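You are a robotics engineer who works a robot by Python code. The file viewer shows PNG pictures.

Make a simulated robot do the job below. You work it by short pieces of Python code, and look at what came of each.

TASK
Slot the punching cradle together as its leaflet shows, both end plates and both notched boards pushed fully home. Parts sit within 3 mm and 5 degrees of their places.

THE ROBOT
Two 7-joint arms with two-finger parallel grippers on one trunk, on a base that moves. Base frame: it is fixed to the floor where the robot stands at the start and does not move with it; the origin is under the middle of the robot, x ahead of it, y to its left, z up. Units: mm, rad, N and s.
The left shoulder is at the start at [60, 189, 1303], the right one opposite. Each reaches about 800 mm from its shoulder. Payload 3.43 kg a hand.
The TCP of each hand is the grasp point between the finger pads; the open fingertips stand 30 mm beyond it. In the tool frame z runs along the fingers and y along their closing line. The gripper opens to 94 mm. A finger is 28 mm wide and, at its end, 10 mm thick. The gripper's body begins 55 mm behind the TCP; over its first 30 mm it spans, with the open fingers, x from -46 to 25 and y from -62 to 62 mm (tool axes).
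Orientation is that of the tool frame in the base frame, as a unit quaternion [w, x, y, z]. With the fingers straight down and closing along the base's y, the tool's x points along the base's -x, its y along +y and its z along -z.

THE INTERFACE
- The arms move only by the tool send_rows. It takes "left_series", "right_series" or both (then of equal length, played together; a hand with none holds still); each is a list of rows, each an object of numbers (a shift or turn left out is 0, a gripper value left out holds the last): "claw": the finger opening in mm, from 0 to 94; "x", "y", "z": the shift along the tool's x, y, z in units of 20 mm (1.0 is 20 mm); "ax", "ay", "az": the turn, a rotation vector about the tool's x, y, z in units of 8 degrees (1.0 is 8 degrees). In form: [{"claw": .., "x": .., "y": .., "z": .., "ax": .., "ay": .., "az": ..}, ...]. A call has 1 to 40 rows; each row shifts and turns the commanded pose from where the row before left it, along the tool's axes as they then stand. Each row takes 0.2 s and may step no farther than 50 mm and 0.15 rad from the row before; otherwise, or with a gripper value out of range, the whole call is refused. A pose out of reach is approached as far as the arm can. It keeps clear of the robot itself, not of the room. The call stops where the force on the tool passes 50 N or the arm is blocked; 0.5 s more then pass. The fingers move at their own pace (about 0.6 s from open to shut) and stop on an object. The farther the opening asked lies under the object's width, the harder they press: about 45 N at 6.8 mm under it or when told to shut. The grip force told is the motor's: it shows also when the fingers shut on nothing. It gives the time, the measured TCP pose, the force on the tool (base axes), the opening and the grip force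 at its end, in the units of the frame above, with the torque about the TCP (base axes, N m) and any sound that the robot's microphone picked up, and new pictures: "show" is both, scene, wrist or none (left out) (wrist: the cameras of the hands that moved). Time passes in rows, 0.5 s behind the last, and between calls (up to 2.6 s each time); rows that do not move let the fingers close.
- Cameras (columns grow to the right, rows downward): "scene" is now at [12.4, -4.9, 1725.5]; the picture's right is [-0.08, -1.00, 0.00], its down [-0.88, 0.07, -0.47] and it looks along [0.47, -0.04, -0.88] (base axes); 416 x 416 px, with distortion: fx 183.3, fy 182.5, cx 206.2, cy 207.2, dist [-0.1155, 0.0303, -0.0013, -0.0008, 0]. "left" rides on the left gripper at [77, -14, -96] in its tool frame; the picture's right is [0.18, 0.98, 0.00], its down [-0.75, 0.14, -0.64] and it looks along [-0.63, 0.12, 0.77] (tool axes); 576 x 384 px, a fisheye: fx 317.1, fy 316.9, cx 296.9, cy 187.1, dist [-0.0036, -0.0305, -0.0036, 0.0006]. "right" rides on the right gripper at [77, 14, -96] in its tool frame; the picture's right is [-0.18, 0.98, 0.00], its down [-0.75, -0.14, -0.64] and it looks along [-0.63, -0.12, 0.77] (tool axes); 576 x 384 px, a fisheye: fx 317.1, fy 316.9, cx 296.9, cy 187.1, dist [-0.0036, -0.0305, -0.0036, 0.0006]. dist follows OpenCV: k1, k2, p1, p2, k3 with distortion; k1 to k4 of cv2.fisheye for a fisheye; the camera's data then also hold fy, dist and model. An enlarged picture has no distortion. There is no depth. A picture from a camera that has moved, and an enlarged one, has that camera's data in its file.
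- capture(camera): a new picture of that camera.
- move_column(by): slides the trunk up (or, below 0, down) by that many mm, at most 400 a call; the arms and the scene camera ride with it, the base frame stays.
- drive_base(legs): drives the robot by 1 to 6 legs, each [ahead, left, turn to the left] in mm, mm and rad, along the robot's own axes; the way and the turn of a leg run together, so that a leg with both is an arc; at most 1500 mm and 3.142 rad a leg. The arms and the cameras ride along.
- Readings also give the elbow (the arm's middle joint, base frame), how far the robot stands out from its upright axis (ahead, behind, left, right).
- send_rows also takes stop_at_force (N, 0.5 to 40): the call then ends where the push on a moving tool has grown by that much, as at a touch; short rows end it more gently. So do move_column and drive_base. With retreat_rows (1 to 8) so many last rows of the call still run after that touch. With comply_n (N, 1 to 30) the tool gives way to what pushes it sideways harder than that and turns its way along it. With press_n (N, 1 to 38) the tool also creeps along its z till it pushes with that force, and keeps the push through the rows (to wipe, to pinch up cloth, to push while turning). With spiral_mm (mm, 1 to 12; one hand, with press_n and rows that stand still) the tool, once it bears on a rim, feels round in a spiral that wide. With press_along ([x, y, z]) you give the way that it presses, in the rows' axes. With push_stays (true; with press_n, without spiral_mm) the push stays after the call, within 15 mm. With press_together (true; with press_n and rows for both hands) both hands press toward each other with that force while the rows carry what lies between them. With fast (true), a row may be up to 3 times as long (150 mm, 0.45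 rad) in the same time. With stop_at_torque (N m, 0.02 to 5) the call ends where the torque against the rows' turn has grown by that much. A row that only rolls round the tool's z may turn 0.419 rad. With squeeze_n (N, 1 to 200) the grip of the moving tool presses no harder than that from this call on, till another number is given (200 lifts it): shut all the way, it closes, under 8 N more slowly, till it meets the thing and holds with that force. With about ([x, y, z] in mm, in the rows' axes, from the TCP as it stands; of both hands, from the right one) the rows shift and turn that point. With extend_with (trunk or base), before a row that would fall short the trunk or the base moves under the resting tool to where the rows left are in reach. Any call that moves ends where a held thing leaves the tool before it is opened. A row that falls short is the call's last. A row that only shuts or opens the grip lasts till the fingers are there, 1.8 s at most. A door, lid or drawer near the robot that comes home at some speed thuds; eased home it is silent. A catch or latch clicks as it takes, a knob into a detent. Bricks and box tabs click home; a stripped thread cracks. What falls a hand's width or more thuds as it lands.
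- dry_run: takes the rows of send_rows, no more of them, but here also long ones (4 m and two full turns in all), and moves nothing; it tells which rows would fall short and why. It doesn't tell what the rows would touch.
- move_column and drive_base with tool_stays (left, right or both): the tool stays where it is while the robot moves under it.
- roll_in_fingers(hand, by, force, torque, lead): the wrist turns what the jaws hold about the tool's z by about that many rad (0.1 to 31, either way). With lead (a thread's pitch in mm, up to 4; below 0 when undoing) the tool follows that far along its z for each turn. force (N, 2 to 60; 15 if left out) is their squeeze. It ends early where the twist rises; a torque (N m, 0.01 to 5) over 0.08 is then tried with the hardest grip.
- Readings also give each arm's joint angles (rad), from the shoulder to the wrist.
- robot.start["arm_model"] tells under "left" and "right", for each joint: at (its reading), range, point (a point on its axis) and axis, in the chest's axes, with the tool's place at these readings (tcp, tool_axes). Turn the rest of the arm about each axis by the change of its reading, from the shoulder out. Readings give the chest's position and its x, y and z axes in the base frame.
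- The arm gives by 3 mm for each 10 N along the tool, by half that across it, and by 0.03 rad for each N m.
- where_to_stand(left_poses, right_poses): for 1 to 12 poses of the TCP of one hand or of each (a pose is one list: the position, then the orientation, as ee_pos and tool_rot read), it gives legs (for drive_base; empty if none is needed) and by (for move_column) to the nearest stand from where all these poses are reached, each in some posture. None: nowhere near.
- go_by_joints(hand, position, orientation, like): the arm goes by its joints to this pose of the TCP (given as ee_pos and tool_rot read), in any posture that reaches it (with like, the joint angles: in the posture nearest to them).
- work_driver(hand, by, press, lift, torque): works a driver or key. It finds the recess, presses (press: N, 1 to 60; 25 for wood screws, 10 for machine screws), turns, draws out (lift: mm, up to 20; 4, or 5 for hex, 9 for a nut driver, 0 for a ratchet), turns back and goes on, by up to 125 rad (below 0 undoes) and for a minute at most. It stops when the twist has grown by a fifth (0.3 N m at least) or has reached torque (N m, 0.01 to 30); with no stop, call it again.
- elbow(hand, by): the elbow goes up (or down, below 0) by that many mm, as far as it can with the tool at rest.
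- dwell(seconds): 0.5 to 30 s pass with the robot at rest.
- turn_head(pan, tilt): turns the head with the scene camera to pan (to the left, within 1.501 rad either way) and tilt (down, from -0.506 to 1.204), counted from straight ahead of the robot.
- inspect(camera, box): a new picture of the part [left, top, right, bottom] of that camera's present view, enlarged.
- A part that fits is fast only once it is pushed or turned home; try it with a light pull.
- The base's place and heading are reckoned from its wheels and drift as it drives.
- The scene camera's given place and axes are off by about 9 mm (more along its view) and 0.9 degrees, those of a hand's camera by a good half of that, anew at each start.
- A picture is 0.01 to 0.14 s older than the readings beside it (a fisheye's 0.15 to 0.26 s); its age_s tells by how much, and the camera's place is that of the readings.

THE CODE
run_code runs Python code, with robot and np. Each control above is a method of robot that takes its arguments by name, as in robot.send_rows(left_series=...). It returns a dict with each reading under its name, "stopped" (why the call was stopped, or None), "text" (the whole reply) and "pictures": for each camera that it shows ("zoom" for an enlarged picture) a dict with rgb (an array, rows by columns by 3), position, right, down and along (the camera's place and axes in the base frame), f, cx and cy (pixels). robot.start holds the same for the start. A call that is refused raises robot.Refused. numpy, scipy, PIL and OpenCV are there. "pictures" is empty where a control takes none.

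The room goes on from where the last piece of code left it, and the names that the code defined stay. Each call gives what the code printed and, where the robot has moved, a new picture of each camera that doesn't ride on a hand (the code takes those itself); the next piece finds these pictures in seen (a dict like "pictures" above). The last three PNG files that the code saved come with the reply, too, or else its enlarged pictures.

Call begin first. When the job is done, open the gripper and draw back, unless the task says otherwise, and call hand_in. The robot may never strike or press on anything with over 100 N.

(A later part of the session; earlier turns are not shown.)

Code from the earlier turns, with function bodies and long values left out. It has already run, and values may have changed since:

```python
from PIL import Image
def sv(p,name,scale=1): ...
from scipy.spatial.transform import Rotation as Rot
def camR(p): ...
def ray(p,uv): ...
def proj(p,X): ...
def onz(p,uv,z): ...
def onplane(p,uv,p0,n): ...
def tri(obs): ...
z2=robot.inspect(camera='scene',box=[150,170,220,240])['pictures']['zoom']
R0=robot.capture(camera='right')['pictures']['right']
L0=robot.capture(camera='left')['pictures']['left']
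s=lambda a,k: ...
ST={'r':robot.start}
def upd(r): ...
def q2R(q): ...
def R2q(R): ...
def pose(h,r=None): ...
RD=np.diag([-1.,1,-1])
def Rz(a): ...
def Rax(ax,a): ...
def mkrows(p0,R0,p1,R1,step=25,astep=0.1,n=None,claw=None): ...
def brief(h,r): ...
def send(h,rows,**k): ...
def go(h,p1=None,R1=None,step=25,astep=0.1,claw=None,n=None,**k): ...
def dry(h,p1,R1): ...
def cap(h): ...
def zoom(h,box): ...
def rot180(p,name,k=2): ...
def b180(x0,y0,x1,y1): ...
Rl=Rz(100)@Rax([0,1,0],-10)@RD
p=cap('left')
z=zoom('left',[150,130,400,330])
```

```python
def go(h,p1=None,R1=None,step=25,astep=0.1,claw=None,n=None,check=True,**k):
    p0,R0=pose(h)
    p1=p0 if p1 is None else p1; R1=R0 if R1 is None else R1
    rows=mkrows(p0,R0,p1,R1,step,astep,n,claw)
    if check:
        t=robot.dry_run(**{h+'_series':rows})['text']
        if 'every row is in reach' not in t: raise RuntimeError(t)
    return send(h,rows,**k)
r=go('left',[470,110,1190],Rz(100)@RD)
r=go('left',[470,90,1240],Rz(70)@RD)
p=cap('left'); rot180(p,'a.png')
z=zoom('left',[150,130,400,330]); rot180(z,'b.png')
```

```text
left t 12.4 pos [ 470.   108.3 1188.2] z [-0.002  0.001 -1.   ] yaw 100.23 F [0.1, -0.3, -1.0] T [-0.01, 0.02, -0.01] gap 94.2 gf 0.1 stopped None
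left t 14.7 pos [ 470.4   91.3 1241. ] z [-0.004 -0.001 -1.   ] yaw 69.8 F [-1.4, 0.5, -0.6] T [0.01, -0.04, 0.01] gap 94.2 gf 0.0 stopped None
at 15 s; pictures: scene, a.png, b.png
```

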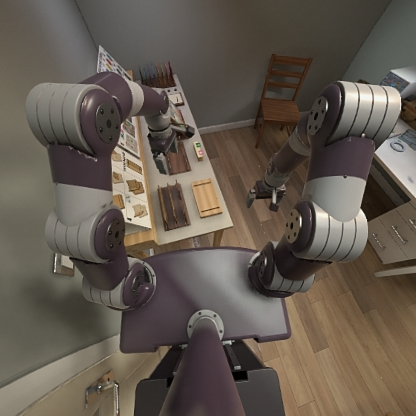

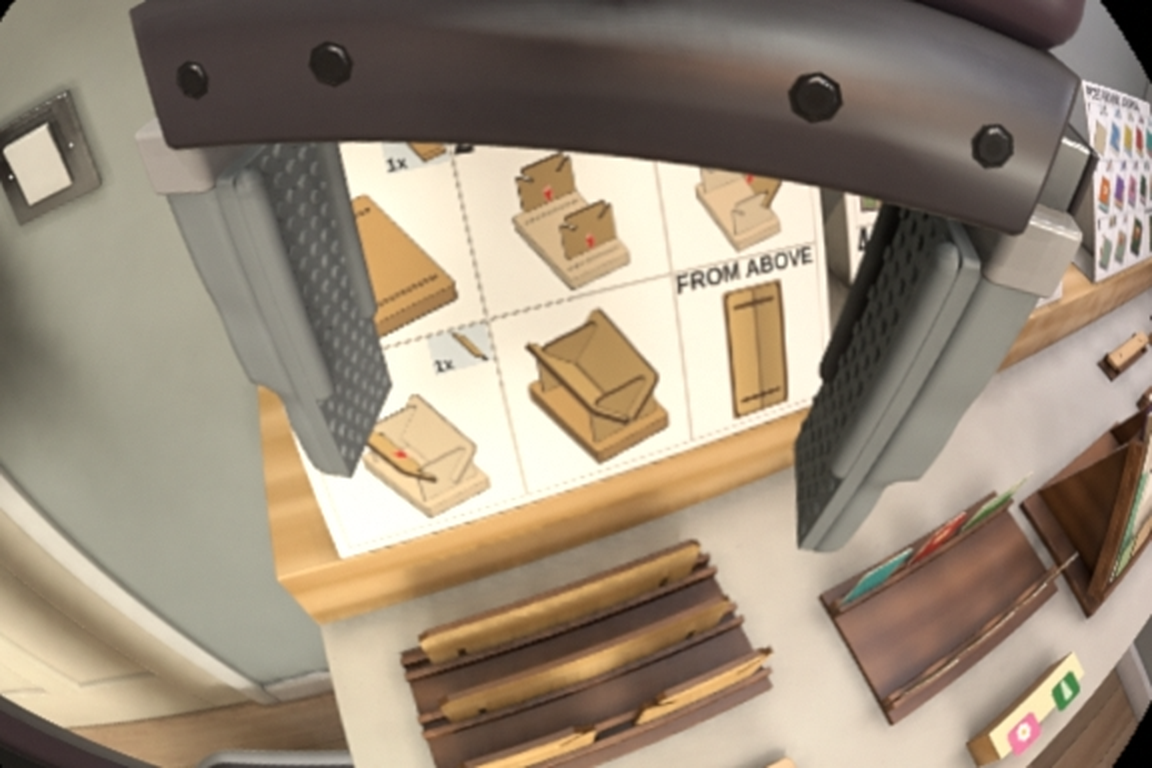

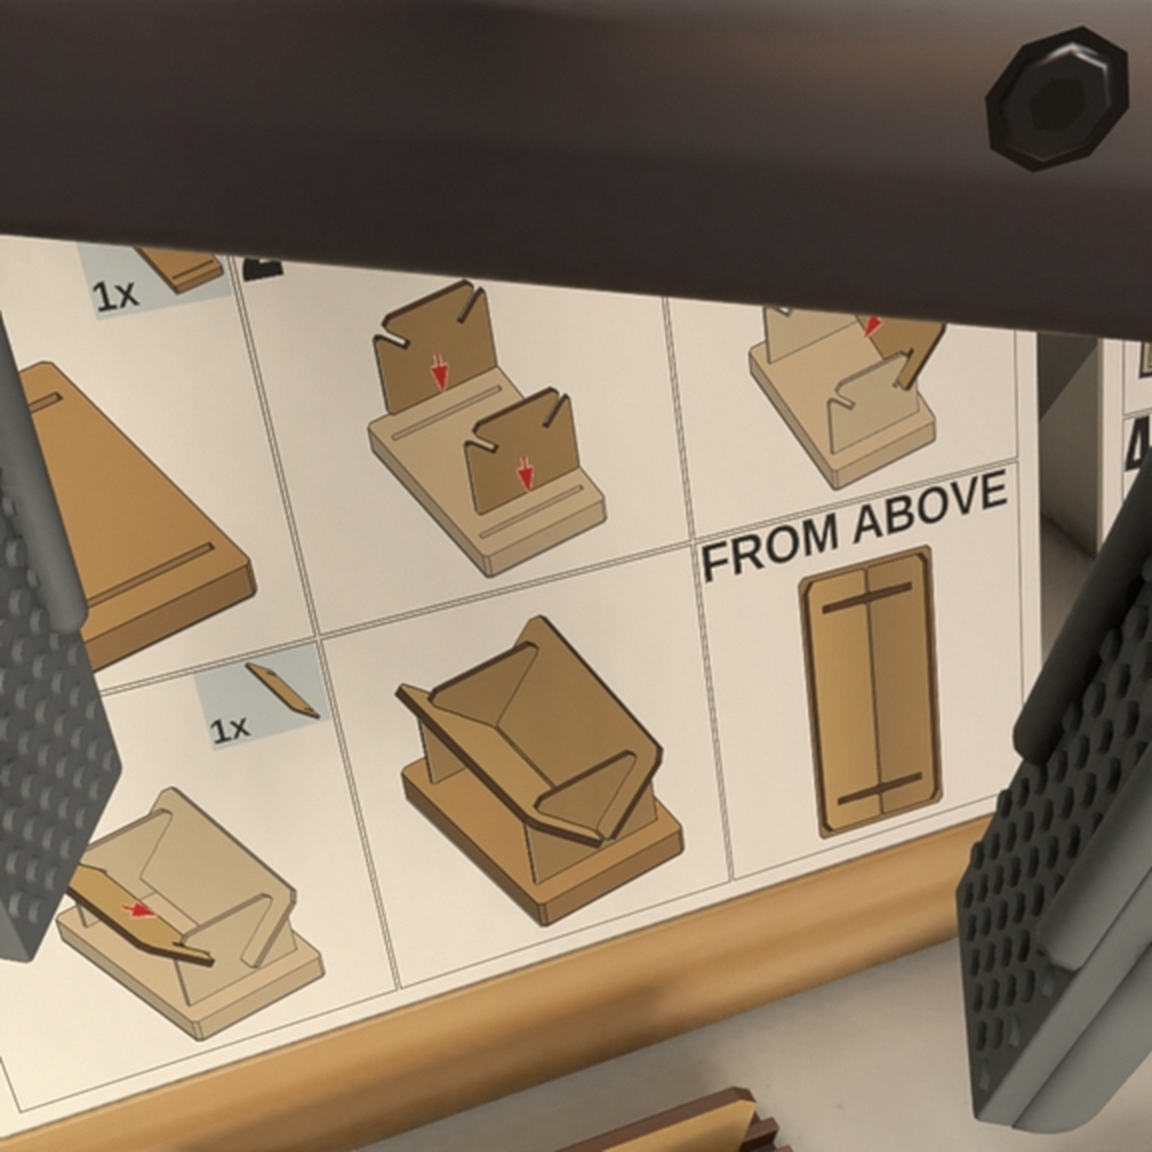

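```python
print({k:v for k,v in z.items() if k!='rgb'}); print({k:v for k,v in p.items() if k!='rgb'})
r=go('right',[300,-400,1130],RD)
r=go('left',[490,-40,1060],Rz(100)@RD)
p=cap('left'); rot180(p,'a.png')
z=zoom('scene',[80,130,160,250]); Image.fromarray(z['rgb']).rotate(-90,expand=True).resize((832,832)).save('b.png')
```

```text
{'position': array([ 458.8,   14.9, 1337. ]), 'right': array([-0.986,  0.167,  0.004]), 'down': array([0.131, 0.756, 0.642]), 'along': array([ 0.104,  0.633, -0.767]), 'f': 632.3, 'cx': 345.0, 'cy': 182.1, 'age_s': 0.176, 'cam': 'left', 'ee': (array([ 470.4,   91.3, 1241. ]), array([[-0.345, -0.938, -0.004],
       [-0.938,  0.345, -0.001],
       [ 0.002,  0.004, -1.   ]]))}
{'position': array([ 458.8,   14.9, 1337. ]), 'right': array([-0.986,  0.167,  0.004]), 'down': array([0.131, 0.756, 0.642]), 'along': array([ 0.104,  0.633, -0.767]), 'f': 317.1, 'cx': 296.9, 'cy': 187.1, 'fy': 316.9, 'dist': array([-0.004, -0.03 , -0.004,  0.001]), 'model': 'fisheye', 'age_s': 0.176, 'ee': (array([ 470.4,   91.3, 1241. ]), array([[-0.345, -0.938, -0.004],
       [-0.938,  0.345, -0.001],
       [ 0.002,  0.004, -1.   ]])), 'cam': 'left'}
right t 17.1 pos [ 299.7 -400.  1131.6] z [ 0.006 -0.002 -1.   ] yaw -0.11 F [0.3, 0.0, 0.2] T [0.01, 0.0, -0.02] gap 93.8 gf 0.1 stopped None
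left t 19.6 pos [ 490.   -39.  1061.2] z [ 0. -0. -1.] yaw 99.82 F [0.9, 0.4, 1.1] T [-0.04, 0.02, 0.0] gap 94.2 gf 0.0 stopped None
at 20 s; pictures: scene, a.png, b.png
```

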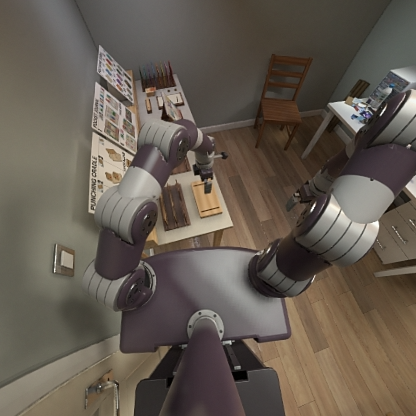

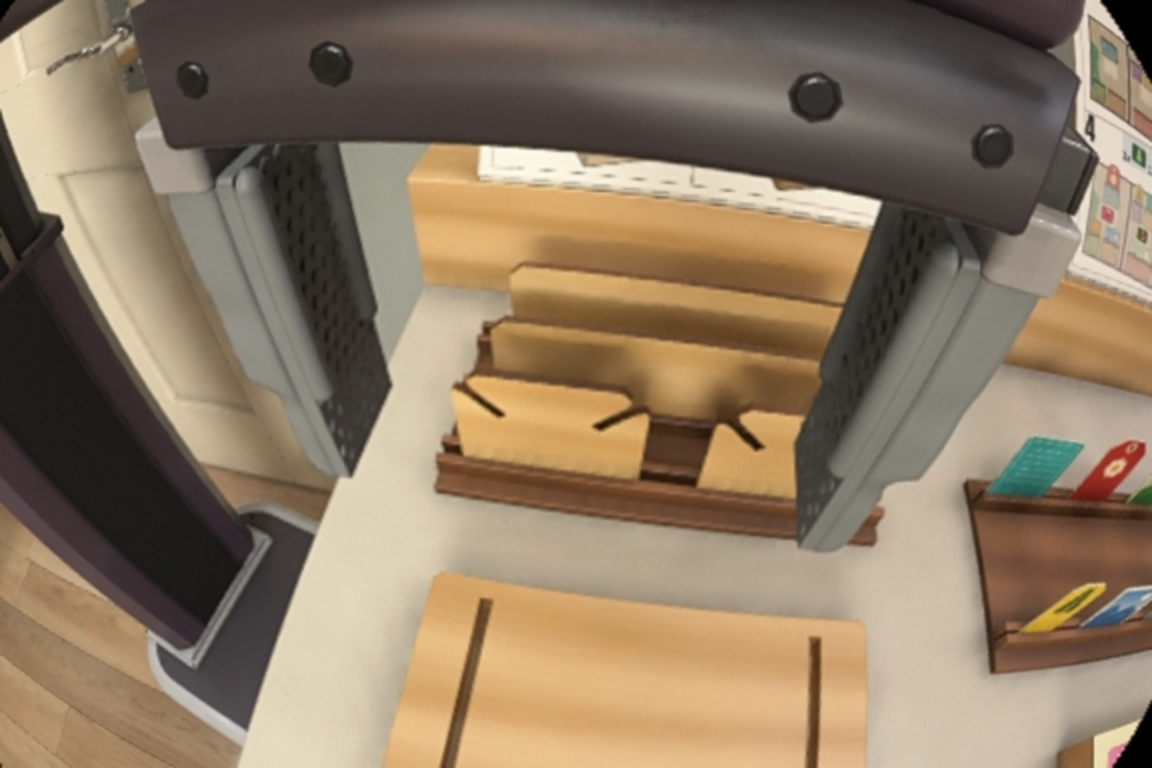

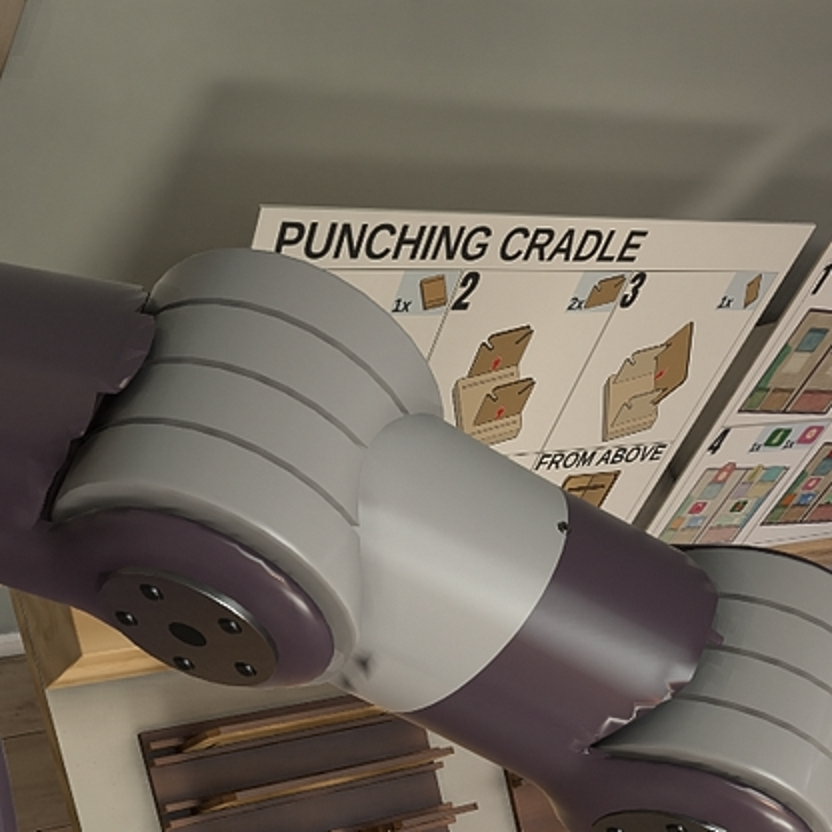

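```python
import time,pickle
VIEWS=[]
def tiles(h):
    p=cap(h); T=[]
    for y0 in (0,120):
        for x0 in (50,160,270,380):
            T.append(zoom(h,[x0,y0,x0+150,y0+150]))
    v=dict(cam=h,full=p,tiles=T,ee=pose(h),r={k:x for k,x in ST['r'].items() if k!='pictures'}); VIEWS.append(v); return v
def sheet(ims,cols,name,k=1):
    ims=[Image.fromarray(i) if isinstance(i,np.ndarray) else i for i in ims]
    w=max(i.width for i in ims);hh=max(i.height for i in ims)
    S=Image.new('RGB',(w*cols,hh*int(np.ceil(len(ims)/cols))))
    for j,i in enumerate(ims): S.paste(i,((j%cols)*w,(j//cols)*hh))
    if k!=1: S=S.resize((int(S.width*k),int(S.height*k)),Image.LANCZOS)
    S.save(name)
t0=time.time()
r=go('left',[510,-90,1060],Rz(95)@RD)
print(time.time()-t0)
v=tiles('left'); print(time.time()-t0, ST['r']['clock'])
sheet([t['rgb'] for t in v['tiles']],4,'a.png',0.75)
for t in v['tiles']: print(t['f'],t['cx'],t['cy'],t['position'],t['along'])
```

```text
left t 21.2 pos [ 511.3  -90.9 1059.6] z [ 0.003  0.003 -1.   ] yaw 95.51 F [-0.7, 0.4, 0.2] T [-0.03, 0.01, -0.02] gap 94.2 gf 0.0 stopped None
1.547806739807129
22.09861969947815 21.2
592.0 763.5 613.4 [ 532.1 -165.4 1155.8] [-0.175  0.619 -0.765]
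929.5 516.2 685.0 [ 532.1 -165.4 1155.8] [-0.175  0.619 -0.765]
950.8 107.9 687.9 [ 532.1 -165.4 1155.8] [-0.175  0.619 -0.765]
652.8 -176.1 629.0 [ 532.1 -165.4 1155.8] [-0.175  0.619 -0.765]
783.7 823.4 260.0 [ 532.1 -165.4 1155.8] [-0.175  0.619 -0.765]
1112.4 527.9 256.2 [ 532.1 -165.4 1155.8] [-0.175  0.619 -0.765]
1129.0 99.6 256.0 [ 532.1 -165.4 1155.8] [-0.175  0.619 -0.765]
839.3 -225.6 259.1 [ 532.1 -165.4 1155.8] [-0.175  0.619 -0.765]
at 21 s; pictures: scene, a.png
```

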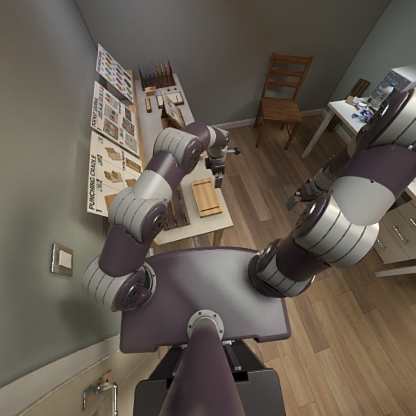

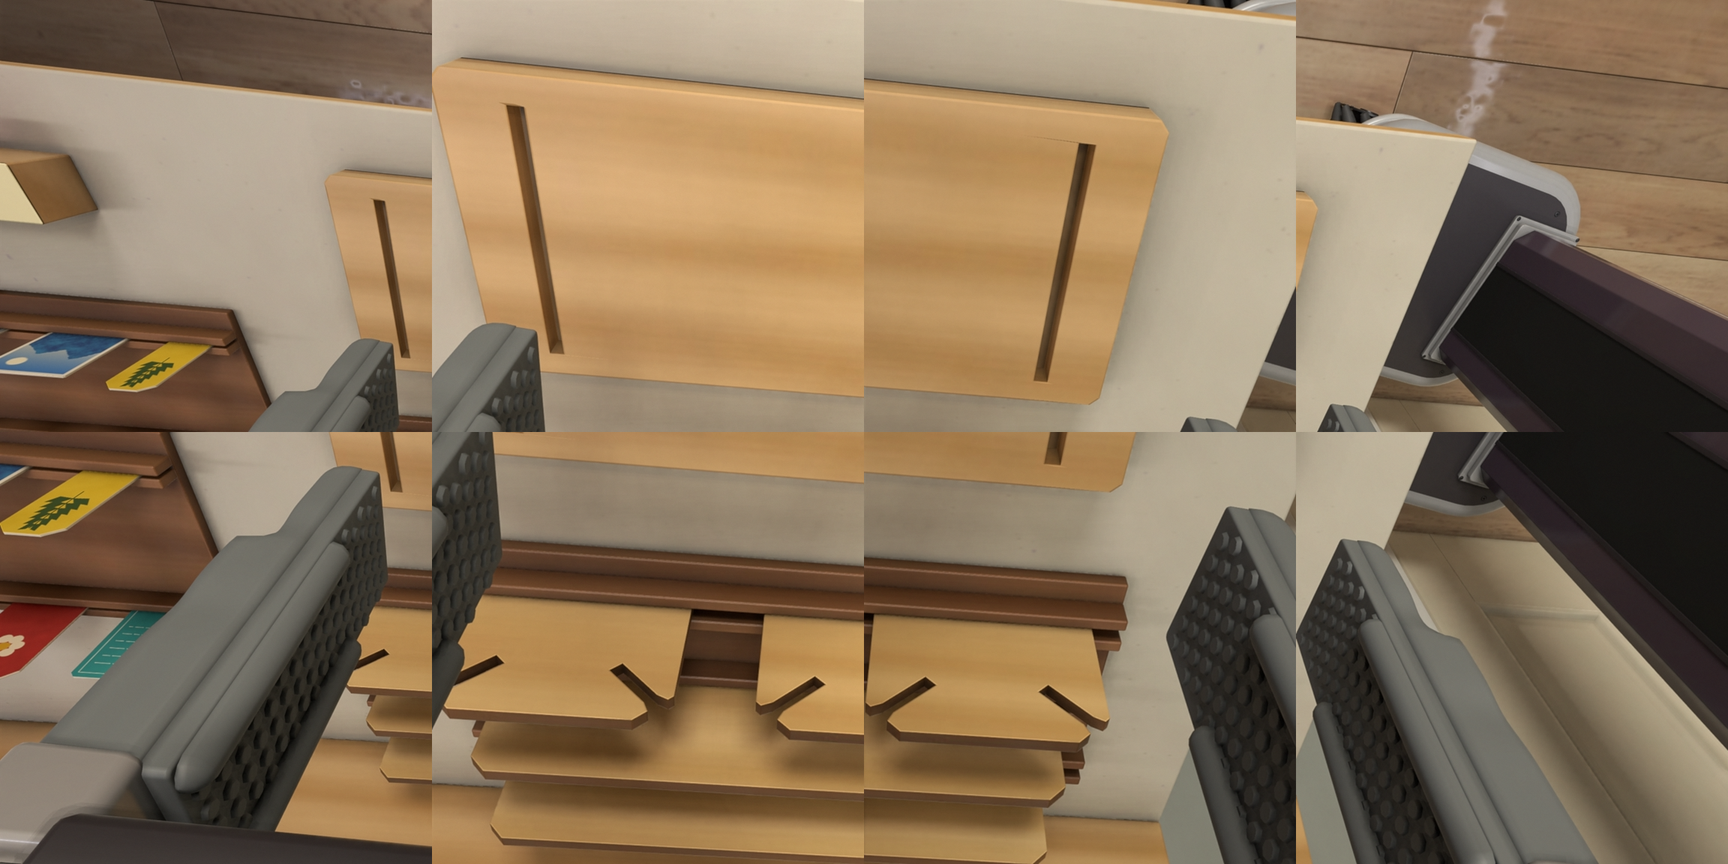

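```python
v=VIEWS[0]
far=onz(v['tiles'][1],(np.array([(507,104),(524,106),(564,353),(550,353)])-[432,0])/0.75,860)
near=onz(v['tiles'][2],(np.array([(1079,143),(1096,145),(1047,381),(1034,380)])-[864,0])/0.75,860)
print(far,near)
def look(h,pts,m=12,full=None,mins=64):
    full=full or cap(h)
    uv=proj(full,pts); lo=uv.min(0)-m; hi=uv.max(0)+m
    W,H=(576,384) if h!='scene' else (416,416)
    c=(lo+hi)/2; sz=min(max((hi-lo).max(),mins),H)
    x0=np.clip(c[0]-sz/2,0,W-sz); y0=np.clip(c[1]-sz/2,0,H-sz)
    return zoom(h,[x0,y0,x0+sz,y0+sz])
def view(h,groups,m=22):
    p=cap(h); T=[look(h,g,m,p) for g in groups]
    v=dict(cam=h,full=p,tiles=T,ee=pose(h),r={k:x for k,x in ST['r'].items() if k!='pictures'}); VIEWS.append(v); return v
VIEWS[0]['all']=VIEWS[0]['tiles']; VIEWS[0]['tiles']=VIEWS[0]['all'][1:3]
out=[]
for pos,yaw,tilt in [([500,-70,1070],50,0),([480,-70,1070],5,0),([490,-40,1070],-45,0),([500,-20,1050],-85,0),([510,-20,1120],-85,15),([520,-70,1090],-150,0)]:
    try:
        go('left',pos,Rz(yaw)@Rax([0,1,0],tilt)@RD)
    except RuntimeError as e:
        print(e); continue
    v=view('left',[far,near]); out+= [t['rgb'] for t in v['tiles']]
sheet(out,4,'a.png',0.6)
```

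```text
[[630.717 -84.884 860.   ]
 [624.63  -85.961 860.   ]
 [605.303  13.146 860.   ]
 [611.565  14.959 860.   ]] [[ 466.613 -116.361  860.   ]
 [ 460.194 -117.501  860.   ]
 [ 441.358  -18.614  860.   ]
 [ 447.375  -17.418  860.   ]]
left t 23.2 pos [ 500.2  -68.  1069.6] z [ 0.001 -0.002 -1.   ] yaw 49.65 F [-0.6, 0.0, -0.1] T [-0.01, 0.03, -0.01] gap 94.2 gf 0.1 stopped None
left t 25.2 pos [ 481.   -69.3 1070.5] z [ 0.004 -0.004 -1.   ] yaw 5.04 F [-0.6, 0.1, 0.2] T [-0.04, -0.04, 0.01] gap 94.2 gf 0.1 stopped None
left t 27.4 pos [ 489.2  -41.7 1070.5] z [-0.002  0.001 -1.   ] yaw -45.03 F [0.2, -0.3, -0.2] T [-0.01, 0.01, 0.02] gap 94.2 gf 0.1 stopped None
left t 29.4 pos [ 500.7  -19.1 1049. ] z [-0.003  0.003 -1.   ] yaw -84.65 F [0.6, -0.2, -0.3] T [0.01, -0.01, -0.03] gap 94.2 gf 0.0 stopped None
left hand would fall short: row 3 (row 3: joint 6 at its end (1 is at the shoulder); short by 22.0 mm and 0.087 rad; the last pose is in reach with the trunk moved by 100.0 mm; with extend_with the robot looks for a place from which the rows are in reach)
left t 32.3 pos [ 517.6  -70.2 1090. ] z [-0.001 -0.002 -1.   ] yaw -150.45 F [0.9, -0.6, 0.1] T [-0.01, 0.0, -0.02] gap 94.2 gf 0.0 stopped None
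at 32 s; pictures: scene, a.png
```

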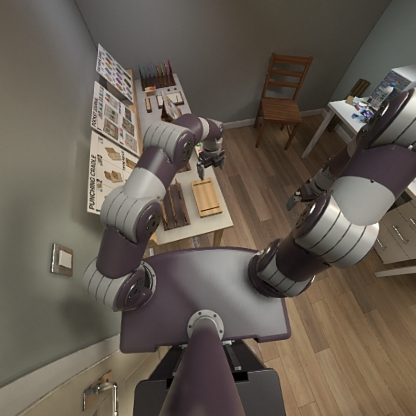

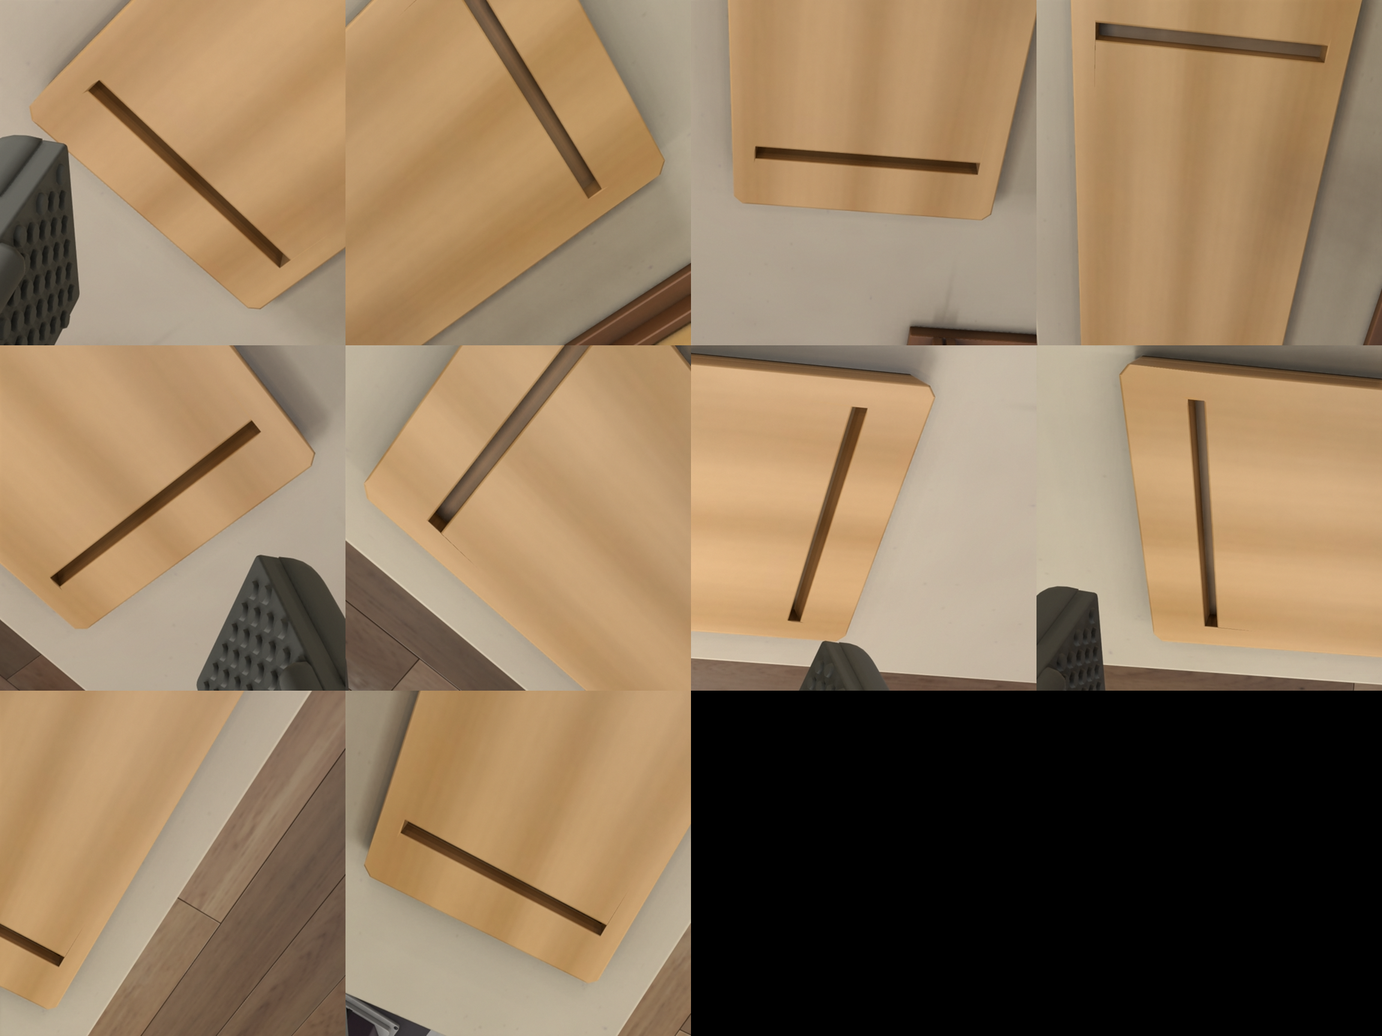

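```python
from scipy.optimize import least_squares
from scipy.ndimage import map_coordinates, gaussian_filter
print(pose('left')[0]); r=upd(robot.dwell(seconds=1)); print(pose('left')[0], r['left_tool_rot'], VIEWS[-1]['r']['left_tool_rot'])
CAL={'left':np.zeros(6),'right':np.zeros(6),'scene':np.zeros(6)}
def cor(p,c=None):
    if p.get('corrected'): return p
    c=CAL[p['cam']] if c is None else c
    R=camR(p); q=dict(p); q['position']=np.array(p['position'])+R@c[:3]
    R2=R@Rot.from_rotvec(np.radians(c[3:6])).as_matrix()
    q['right'],q['down'],q['along']=R2.T; q['corrected']=True; return q
def basefr(b): return np.array([b[0],b[1],b[2]]),Rz(b[3])
# b: cx,cy,ztop,yaw,slot half spacing,slot half len,slot half width
def slotends(b):
    o,R=basefr(b); return {k:o+R@np.array([sx*b[4],sy*b[5],0]) for k,(sx,sy) in dict(FR=(1,-1),FL=(1,1),NR=(-1,-1),NL=(-1,1)).items()}
man=[(0,0,'FR',(515.5-432)/.75,105/.75),(0,0,'FL',(557-432)/.75,353/.75),(0,1,'NR',(1087.5-864)/.75,144/.75),(0,1,'NL',(1040.5-864)/.75,380.5/.75)]
for vi,ti,k,x,y in [(1,0,'FR',95,86),(1,0,'FL',285,262),(1,1,'NL',595,192),(2,0,'FR',756,153),(2,0,'FL',978,168),(2,1,'NR',1096,31),(2,1,'NL',1326,54),(3,0,'FR',56,582),(3,0,'FL',256,426),(3,1,'NR',435,526),(4,0,'FL',860,408),(4,0,'FR',794,621),(4,1,'NL',1196,401),(4,1,'NR',1211,627),(5,0,'FR',61,961),(5,1,'NL',404,827),(5,1,'NR',603,929)]:
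    man.append((vi,ti,k,(x/0.6)%576,(y/0.6)%576))
def res(x):
    E=slotends(x[6:]); out=[]
    for vi,ti,k,u,w in man: out+=list(proj(cor(VIEWS[vi]['tiles'][ti],x[:6]),E[k])[0]-[u,w])
    return np.r_[out,x[:3]/4,x[3:6]/0.5]
sol=least_squares(res,np.r_[np.zeros(6),536,-52,860,11,84,50]); print(sol.x); print(sol.fun[:-6].reshape(-1,2).T)
```

```text
[ 517.6  -70.2 1090. ]
[ 517.9  -70.2 1089.9] [0.001, 0.966, 0.257, -0.001] [0.001, 0.967, 0.255, -0.001]
[-51.137 120.996 181.93   49.694   3.23   17.517 517.785 -55.283 922.716  -2.919  49.741  32.921]
[[  98.781    1.046  -18.197   37.276   -1.233   -1.751  -54.624  -17.568   73.877   31.265  -45.949  -13.259  -55.768   -1.288  -82.621   32.154   50.502
   -13.     145.166  -57.89   -72.219]
 [  18.72   -10.99    25.007    4.115  -71.891  -15.513   -0.46     6.124   21.003   82.581   86.171   29.953  -15.977   23.729    3.816  -16.608   -9.277
   -36.02  -285.244   77.212   79.819]]
at 33 s; pictures: scene
```

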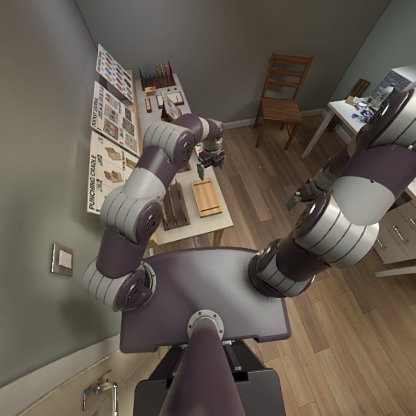

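```python
for vi,ti,k,u,w in man: print(vi,ti,k,onz(VIEWS[vi]['tiles'][ti],[u,w],860)[0])
```

```text
0 0 FR [627.676 -85.422 860.   ]
0 0 FL [608.434  14.052 860.   ]
0 1 NR [ 463.406 -116.93   860.   ]
0 1 NL [444.368 -18.016 860.   ]
1 0 FR [622.013 -88.497 860.   ]
1 0 FL [605.048  10.513 860.   ]
1 1 NL [439.787 -16.392 860.   ]
2 0 FR [618.385 -87.086 860.   ]
2 0 FL [598.576  11.764 860.   ]
2 1 NR [ 453.811 -119.002  860.   ]
2 1 NL [434.514 -19.226 860.   ]
3 0 FR [614.71  -82.866 860.   ]
3 0 FL [596.712  16.358 860.   ]
3 1 NR [ 449.795 -112.482  860.   ]
4 0 FL [596.517  22.443 860.   ]
4 0 FR [615.836 -76.876 860.   ]
4 1 NL [431.706 -10.109 860.   ]
4 1 NR [ 451.228 -109.256  860.   ]
5 0 FR [ 458.101 -107.279  860.   ]
5 1 NL [438.188  -8.507 860.   ]
5 1 NR [ 458.299 -107.009  860.   ]
at 33 s; pictures: none, as the robot has not moved
```

```python
man=[m for m in man if m[:3]!=(5,0,'FR')]
sol=least_squares(res,np.r_[np.zeros(6),536,-52,860,11,84,50]); print(sol.x); print(sol.fun[:-6].reshape(-1,2).T)
CAL['left']=sol.x[:6].copy(); B=np.r_[sol.x[6:],3.2]
def settle(s=0.8): return upd(robot.dwell(seconds=s))
def slotpts(b,sx):
    o,R=basefr(b); return np.array([o+R@np.array([sx*b[4]+i*b[6],j*b[5],0]) for i,j in [(-1,-1),(1,-1),(1,1),(-1,1)]])
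out=[]; n0=len(VIEWS)
for pos,yaw,tilt,roll in [([560,-45,1040],-168,0,0),([500,-20,1020],-100,0,0),([480,-90,1080],-80,-15,0),([440,-70,1030],5,0,0),([470,-70,1100],10,-15,0),([520,-130,1110],95,0,0),([520,-80,1010],90,0,0)]:
    try:
        go('left',pos,Rz(yaw)@Rax([0,1,0],-tilt)@RD)
    except RuntimeError as e:
        print(e); continue
    settle()
    v=view('left',[slotpts(B,1),slotpts(B,-1)]); out+= [t['rgb'] for t in v['tiles']]
sheet(out,4,'a.png',0.5)
```

```text
[  6.392  -2.257  -0.834  -0.455   0.043  -0.757 530.884 -46.715 845.979  11.331  87.748  53.001]
[[ 1.087  0.311  1.399 -0.246 -1.159  4.632 -3.779 -1.973 -1.189  0.169 -0.183  1.59   2.493 -1.901 -0.144 -2.384  2.043 -0.3   -0.945 -0.001]
 [-0.109 -2.095  2.506  2.096  5.034  1.254 -8.799 -2.968  1.935 -1.054  1.154 -0.13  -1.375  4.684  3.606  1.513 -3.331 -3.765 -3.552  2.897]]
left t 34.8 pos [ 561.4  -45.6 1042.2] z [ 0.004  0.002 -1.   ] yaw -168.07 F [-0.6, 0.8, -1.2] T [-0.03, 0.0, 0.01] gap 94.2 gf 0.0 stopped None
left t 38.4 pos [ 500.5  -19.7 1019.8] z [ 0.003 -0.    -1.   ] yaw -100.14 F [0.2, 0.3, 0.2] T [0.01, -0.01, 0.03] gap 94.2 gf 0.1 stopped None
left hand would fall short: row 4, 5 (row 4: joint 6 at its end (1 is at the shoulder); short by 7.0 mm and 0.035 rad; no clear posture reaches the last pose from here; it does with the base 100.0 mm ahead and 0.0 to the left; it does with the tool turned by [0.209, -0.14, -0.052] rad about the base axes; with extend_with the robot looks for a place from which the rows are in reach)
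left t 43.3 pos [ 439.1  -70.4 1029.7] z [ 0.    -0.004 -1.   ] yaw 4.93 F [-0.1, 1.2, 0.0] T [-0.01, 0.02, 0.0] gap 94.2 gf 0.1 stopped None
left hand would fall short: row 4 (row 4: joint 6 at its end (1 is at the shoulder); short by 19.0 mm and 0.07 rad; the last pose is in reach with the trunk moved by 100.0 mm; with extend_with the robot looks for a place from which the rows are in reach)
left hand would fall short: row 14, 15, 16 (row 14: joint 6 at its end (1 is at the shoulder); short by 6.0 mm and 0.07 rad; the last pose is in reach with the trunk moved by 100.0 mm; with extend_with the robot looks for a place from which the rows are in reach)
left t 47.5 pos [ 520.6  -79.4 1010.3] z [-0.001 -0.001 -1.   ] yaw 90.16 F [-0.5, 0.2, -0.1] T [0.0, 0.0, 0.0] gap 94.2 gf 0.0 stopped None
at 48 s; pictures: scene, a.png
```

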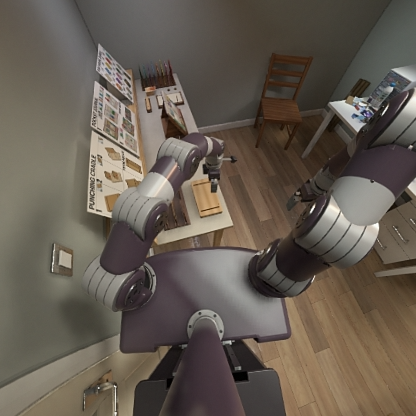

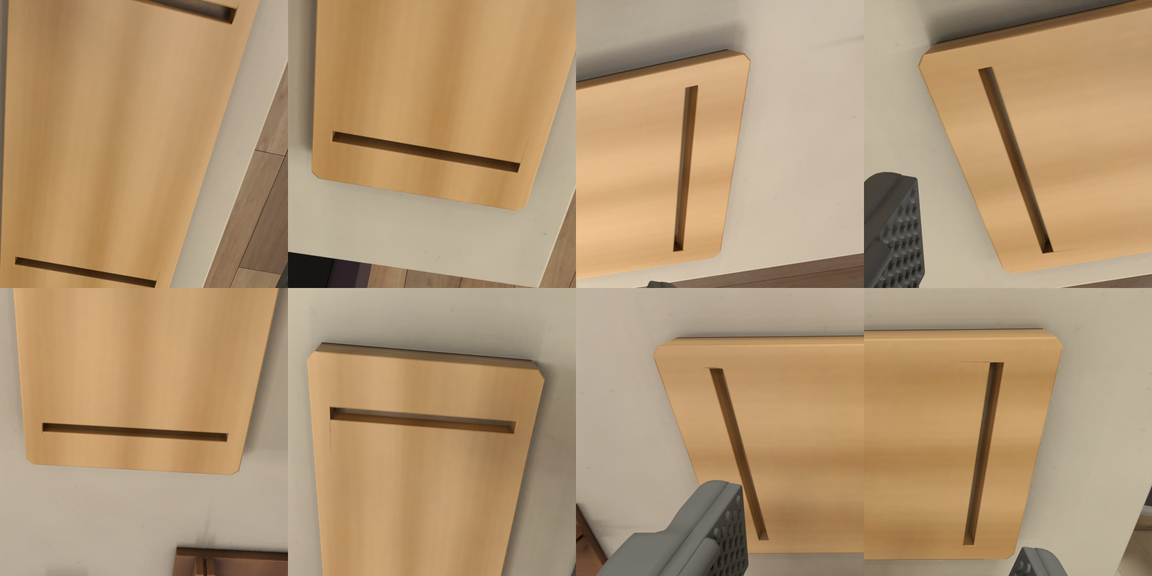

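```python
out=[]
for pos,R in [([440,-60,1020],Rax([0,1,0],-25)@Rz(90)@RD),([420,-70,1020],Rax([0,1,0],-20)@Rz(10)@RD),([440,-20,1020],Rax([0,1,0],-25)@Rz(-80)@RD),([500,-30,1020],Rax([0,1,0],-35)@Rz(-165)@RD)]:
    try:
        go('left',pos,R)
    except RuntimeError as e:
        print(e); continue
    settle()
    v=view('left',[slotpts(B,1),slotpts(B,-1)]); out+= [t['rgb'] for t in v['tiles']]
sheet(out,4,'a.png',0.5)
def edge_meas(p,A,Bp,out_dir,n=10,rng=8,pol=1,trim=0.12,thr=8):
    # segment A-B (3D), out_dir 3D direction to the bright (pol=1) side; returns pixel points
    if 'g' not in p: p['g']=gaussian_filter(np.asarray(p['rgb'],float)@[0.5,0.4,0.1],0.7)
    q=cor(p); ts=np.linspace(trim,1-trim,n); X=A+(Bp-A)*ts[:,None]
    uv=proj(q,X); e=proj(q,[A,Bp]); t=(e[1]-e[0]); t/=np.linalg.norm(t); nn=np.array([-t[1],t[0]])
    if (proj(q,X[0]+out_dir*0.5)[0]-uv[0])@nn<0: nn=-nn
    s=np.arange(-rng,rng+.01,0.25); H,W=p['g'].shape; res=[]
    for u in uv:
        P=u+s[:,None]*nn
        if P.min()<3 or P[:,0].max()>W-4 or P[:,1].max()>H-4: continue
        prof=np.mean([map_coordinates(p['g'],(P+k*t)[:,::-1].T,order=1) for k in(-1,0,1)],0)
        g=np.gradient(prof,s); g=g*pol if pol else np.abs(g); i=np.argmax(g)
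        if i<3 or i>len(s)-4 or g[i]<thr: continue
        lo=max(0,i-5);hi=min(len(s),i+6); w=np.clip(g[lo:hi]-0.4*g[i],0,None)
        res.append(u+nn*(s[lo:hi]@w/w.sum()))
    return np.array(res).reshape(-1,2)
def edge_res(q,A,Bp,pts):
    e=proj(q,[A,Bp]); t=e[1]-e[0]; t/=np.linalg.norm(t); return (pts-e[0])@np.array([-t[1],t[0]])
def slotedges(b):
    E=[]
    for sx in(1,-1):
        P=slotpts(b,sx); c=P.mean(0)
        for i in range(4):
            a,bb=P[i],P[(i+1)%4]; d=(a+bb)/2-c; E.append((a,bb,d/np.linalg.norm(d),4 if i%2==0 else 10))
    return E
def fit_all(views,cams,b,rng,pervar=(0.3,0.05),verbose=True):
    M=[]
    for vi,v in enumerate(views):
        for t in v['tiles']:
            for ei,(a,bb,d,n) in enumerate(slotedges(b)):
                pts=edge_meas(t,a,bb,d,n,rng,trim=0.25 if n==4 else 0.06)
                if len(pts)>=2: M.append((vi,t,ei,pts))
    nc=len(cams)
    def f(x,split=False):
        E=slotedges(x[:7]); o=[]; cache={}
        for vi,t,ei,pts in M:
            if id(t) not in cache:
                c=(x[7+6*cams.index(t['cam']):][:6] if t['cam'] in cams else CAL[t['cam']])+x[7+6*nc+6*vi:][:6]*np.repeat(pervar,3)
                cache[id(t)]=cor(t,c)
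            o.append(edge_res(cache[id(t)],E[ei][0],E[ei][1],pts)/0.5)
        if split: return o
        return np.concatenate(o+[x[7+6*nc:]*2]+[x[7+6*i:][:6]/np.repeat([5,.6],3) for i in range(nc)])
    x0=np.concatenate([b]+[CAL[c] for c in cams]+[np.zeros(6*len(views))])
    s=least_squares(f,x0,loss='soft_l1',x_scale='jac',max_nfev=30)
    for i,c in enumerate(cams): CAL[c]=s.x[7+6*i:][:6].copy()
    if verbose:
        print('base',s.x[:7],{c:CAL[c] for c in cams},'med px',np.median(np.abs(np.concatenate(f(s.x,True))))*0.5)
        print(s.x[7+6*nc:].reshape(-1,6)*np.repeat(pervar,3))
    return s.x[:7]
B=fit_all(VIEWS[n0:],['left'],B,12)
B=fit_all(VIEWS[n0:],['left'],B,6)
```

```text
left t 49.9 pos [ 438.7  -59.8 1018.3] z [ 0.421  0.004 -0.907] yaw 90.13 F [0.3, 0.1, -1.2] T [0.02, -0.08, -0.03] gap 94.2 gf 0.0 stopped None
left t 53.8 pos [ 418.7  -69.6 1021. ] z [ 0.34   0.002 -0.94 ] yaw 10.5 F [-0.6, 0.0, 0.4] T [-0.02, 0.0, 0.03] gap 94.2 gf 0.0 stopped None
left t 58.1 pos [ 440.1  -19.6 1021.4] z [ 0.421 -0.002 -0.907] yaw -80.97 F [-0.4, 0.5, 0.0] T [0.0, -0.01, 0.0] gap 94.2 gf 0.0 stopped None
left t 62.3 pos [ 498.6  -29.5 1019.3] z [ 0.576  0.006 -0.817] yaw -161.73 F [-0.3, 1.0, 0.6] T [0.0, 0.01, 0.0] gap 94.2 gf 0.2 stopped None
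base [530.306 -47.13  843.262  11.157  85.066  51.58    3.295] {'left': array([ 4.038, -6.337, 10.875, -0.202,  0.148, -0.084])} med px 0.15260169518160593
[[ 0.264 -0.016  0.302  0.     0.031  0.012]
 [-0.209  0.08  -0.125  0.002 -0.13   0.008]
 [ 0.064  0.04  -0.055 -0.007  0.005 -0.   ]
 [-1.127 -0.19   0.237  0.003 -0.014 -0.021]
 [ 0.042 -0.222 -0.032  0.033 -0.012  0.009]
 [ 0.08   0.068  0.009 -0.013  0.031 -0.009]
 [ 0.084  0.141 -0.122 -0.011  0.029 -0.004]
 [-0.135 -0.019  0.008  0.003 -0.019  0.002]]
base [530.329 -47.087 842.898  11.15   85.076  51.578   3.299] {'left': array([ 4.21 , -6.546, 11.075, -0.194,  0.133, -0.094])} med px 0.14677110537233895
[[ 0.205 -0.01   0.274 -0.     0.019  0.022]
 [-0.197  0.078 -0.109  0.003 -0.146  0.013]
 [ 0.049  0.078 -0.019 -0.011  0.006 -0.003]
 [-1.233 -0.157  0.292  0.002 -0.015 -0.019]
 [ 0.066 -0.194  0.026  0.027 -0.008  0.014]
 [ 0.075  0.026 -0.001 -0.015  0.029 -0.01 ]
 [ 0.023  0.123 -0.106 -0.007  0.011 -0.009]
 [-0.049 -0.027 -0.116  0.006 -0.005 -0.005]]
at 63 s; pictures: scene, a.png
```

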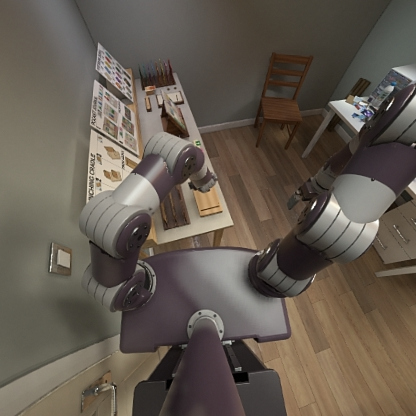

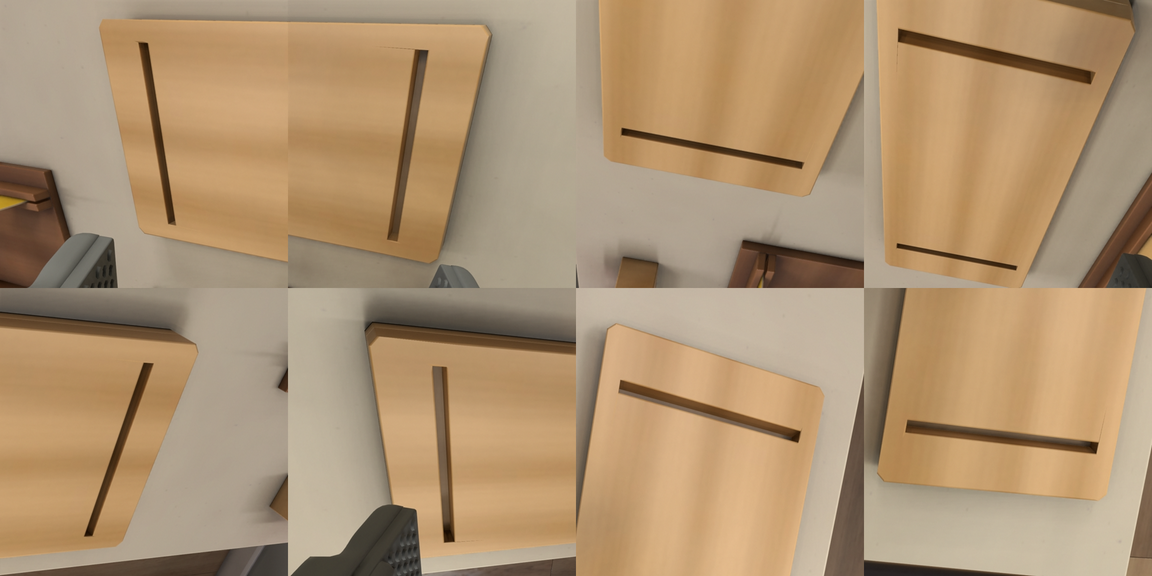

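```python
VL=VIEWS[n0:]
v0=VIEWS[0]
# rough plate location
t5,t6=v0['all'][5],v0['all'][6]
ub=Rz(B[3])[:,0]; nb=Rz(B[3])[:,1]
Z2=cor(z2) if 'cam' in z2 else z2
R0['cam']='right';L0['cam']='left'
print(tri([(cor(t6),[(1127-864)/.75,(577-432)/.75]),(cor(L0),s([205,67],1.5))]))
go('left',[430,-20,1010],Rz(95)@RD); settle()
p=cap('left'); rot180(p,'a.png')
```

```text
(array([375.887,  43.854, 822.278]), [0.86, 0.86])
Traceback (most recent call last):
  File "code17", line 10, in <module>
    go('left',[430,-20,1010],Rz(95)@RD); settle()
    ~~^^^^^^^^^^^^^^^^^^^^^^^^^^^^^^^^^
  File "code9", line 8, in go
    if 'every row is in reach' not in t: raise RuntimeError(t)
                                         ^^^^^^^^^^^^^^^^^^^^^
RuntimeError: left hand would fall short: row 14, 18, 19 (row 14: joint 5 at its end (1 is at the shoulder); short by 2.0 mm and 0.07 rad; another posture of the arm reaches the last pose; with extend_with the robot looks for a place from which the rows are in reach)
at 63 s; pictures: scene
```

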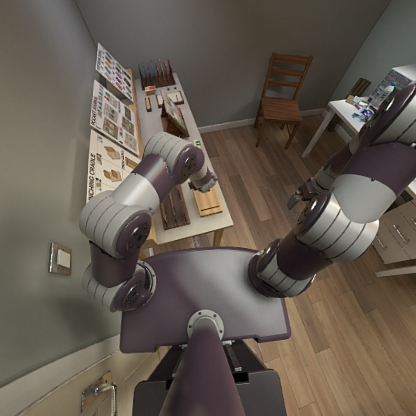

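```python
go('left',[470,-20,1040],Rz(-60)@RD)
go('left',[440,-20,1020],Rz(20)@RD,astep=0.14)
go('left',[430,-20,1000],Rz(92)@RD); settle()
p=cap('left'); rot180(p,'a.png')
```

```text
left t 67.3 pos [ 470.8  -19.6 1039.5] z [-0.005  0.003 -1.   ] yaw -60.0 F [0.4, -0.6, 0.4] T [-0.01, 0.0, 0.01] gap 94.2 gf 0.2 stopped None
left t 69.8 pos [ 440.8  -19.9 1019.8] z [-0.001 -0.004 -1.   ] yaw 19.7 F [0.5, -0.2, -0.1] T [-0.02, 0.03, 0.0] gap 94.2 gf 0.1 stopped None
left t 72.9 pos [429.8 -21.  999.9] z [-0.     0.006 -1.   ] yaw 92.11 F [0.1, 0.6, 0.0] T [-0.02, 0.0, -0.02] gap 94.2 gf 0.0 stopped None
at 74 s; pictures: scene, a.png
```

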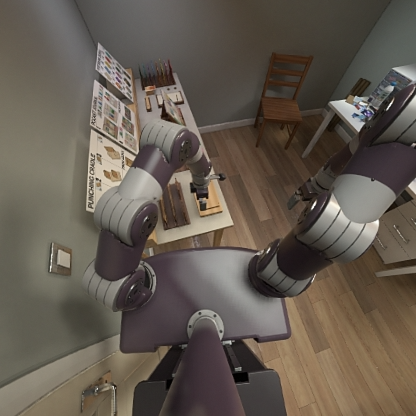

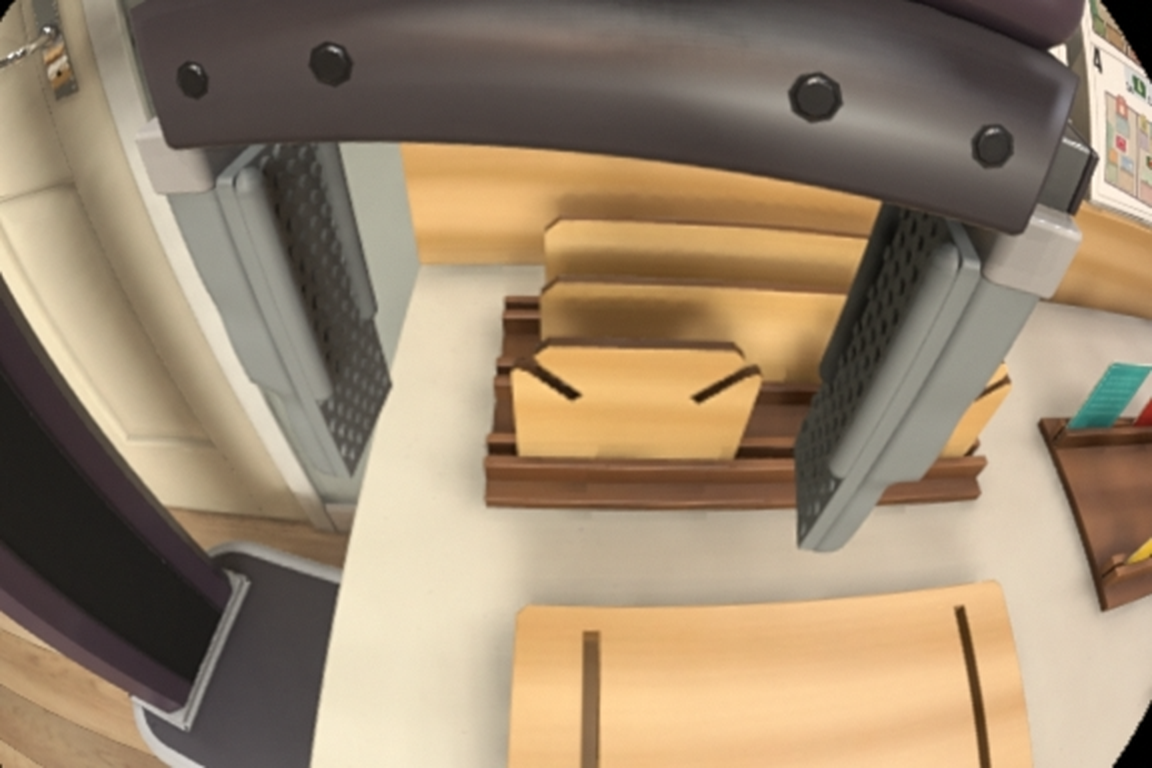

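```python
PV={}
def cview(h,boxes):
    p=cap(h); T=[zoom(h,b) for b in boxes]
    return dict(cam=h,full=p,tiles=T,ee=pose(h))
PV['n1']=cview('left',[b180(470,230,790,550)])
go('left',[560,5,1000],Rz(92)@RD); settle()
PV['f1']=cview('left',[b180(470,230,790,550)])
rot180(PV['n1']['tiles'][0],'a.png'); rot180(PV['f1']['tiles'][0],'b.png')
```

```text
left t 75.3 pos [ 558.1    4.9 1002.4] z [-0.001 -0.004 -1.   ] yaw 91.94 F [-0.4, 0.1, -0.6] T [0.0, 0.01, 0.02] gap 94.2 gf 0.0 stopped None
at 76 s; pictures: scene, a.png, b.png
```

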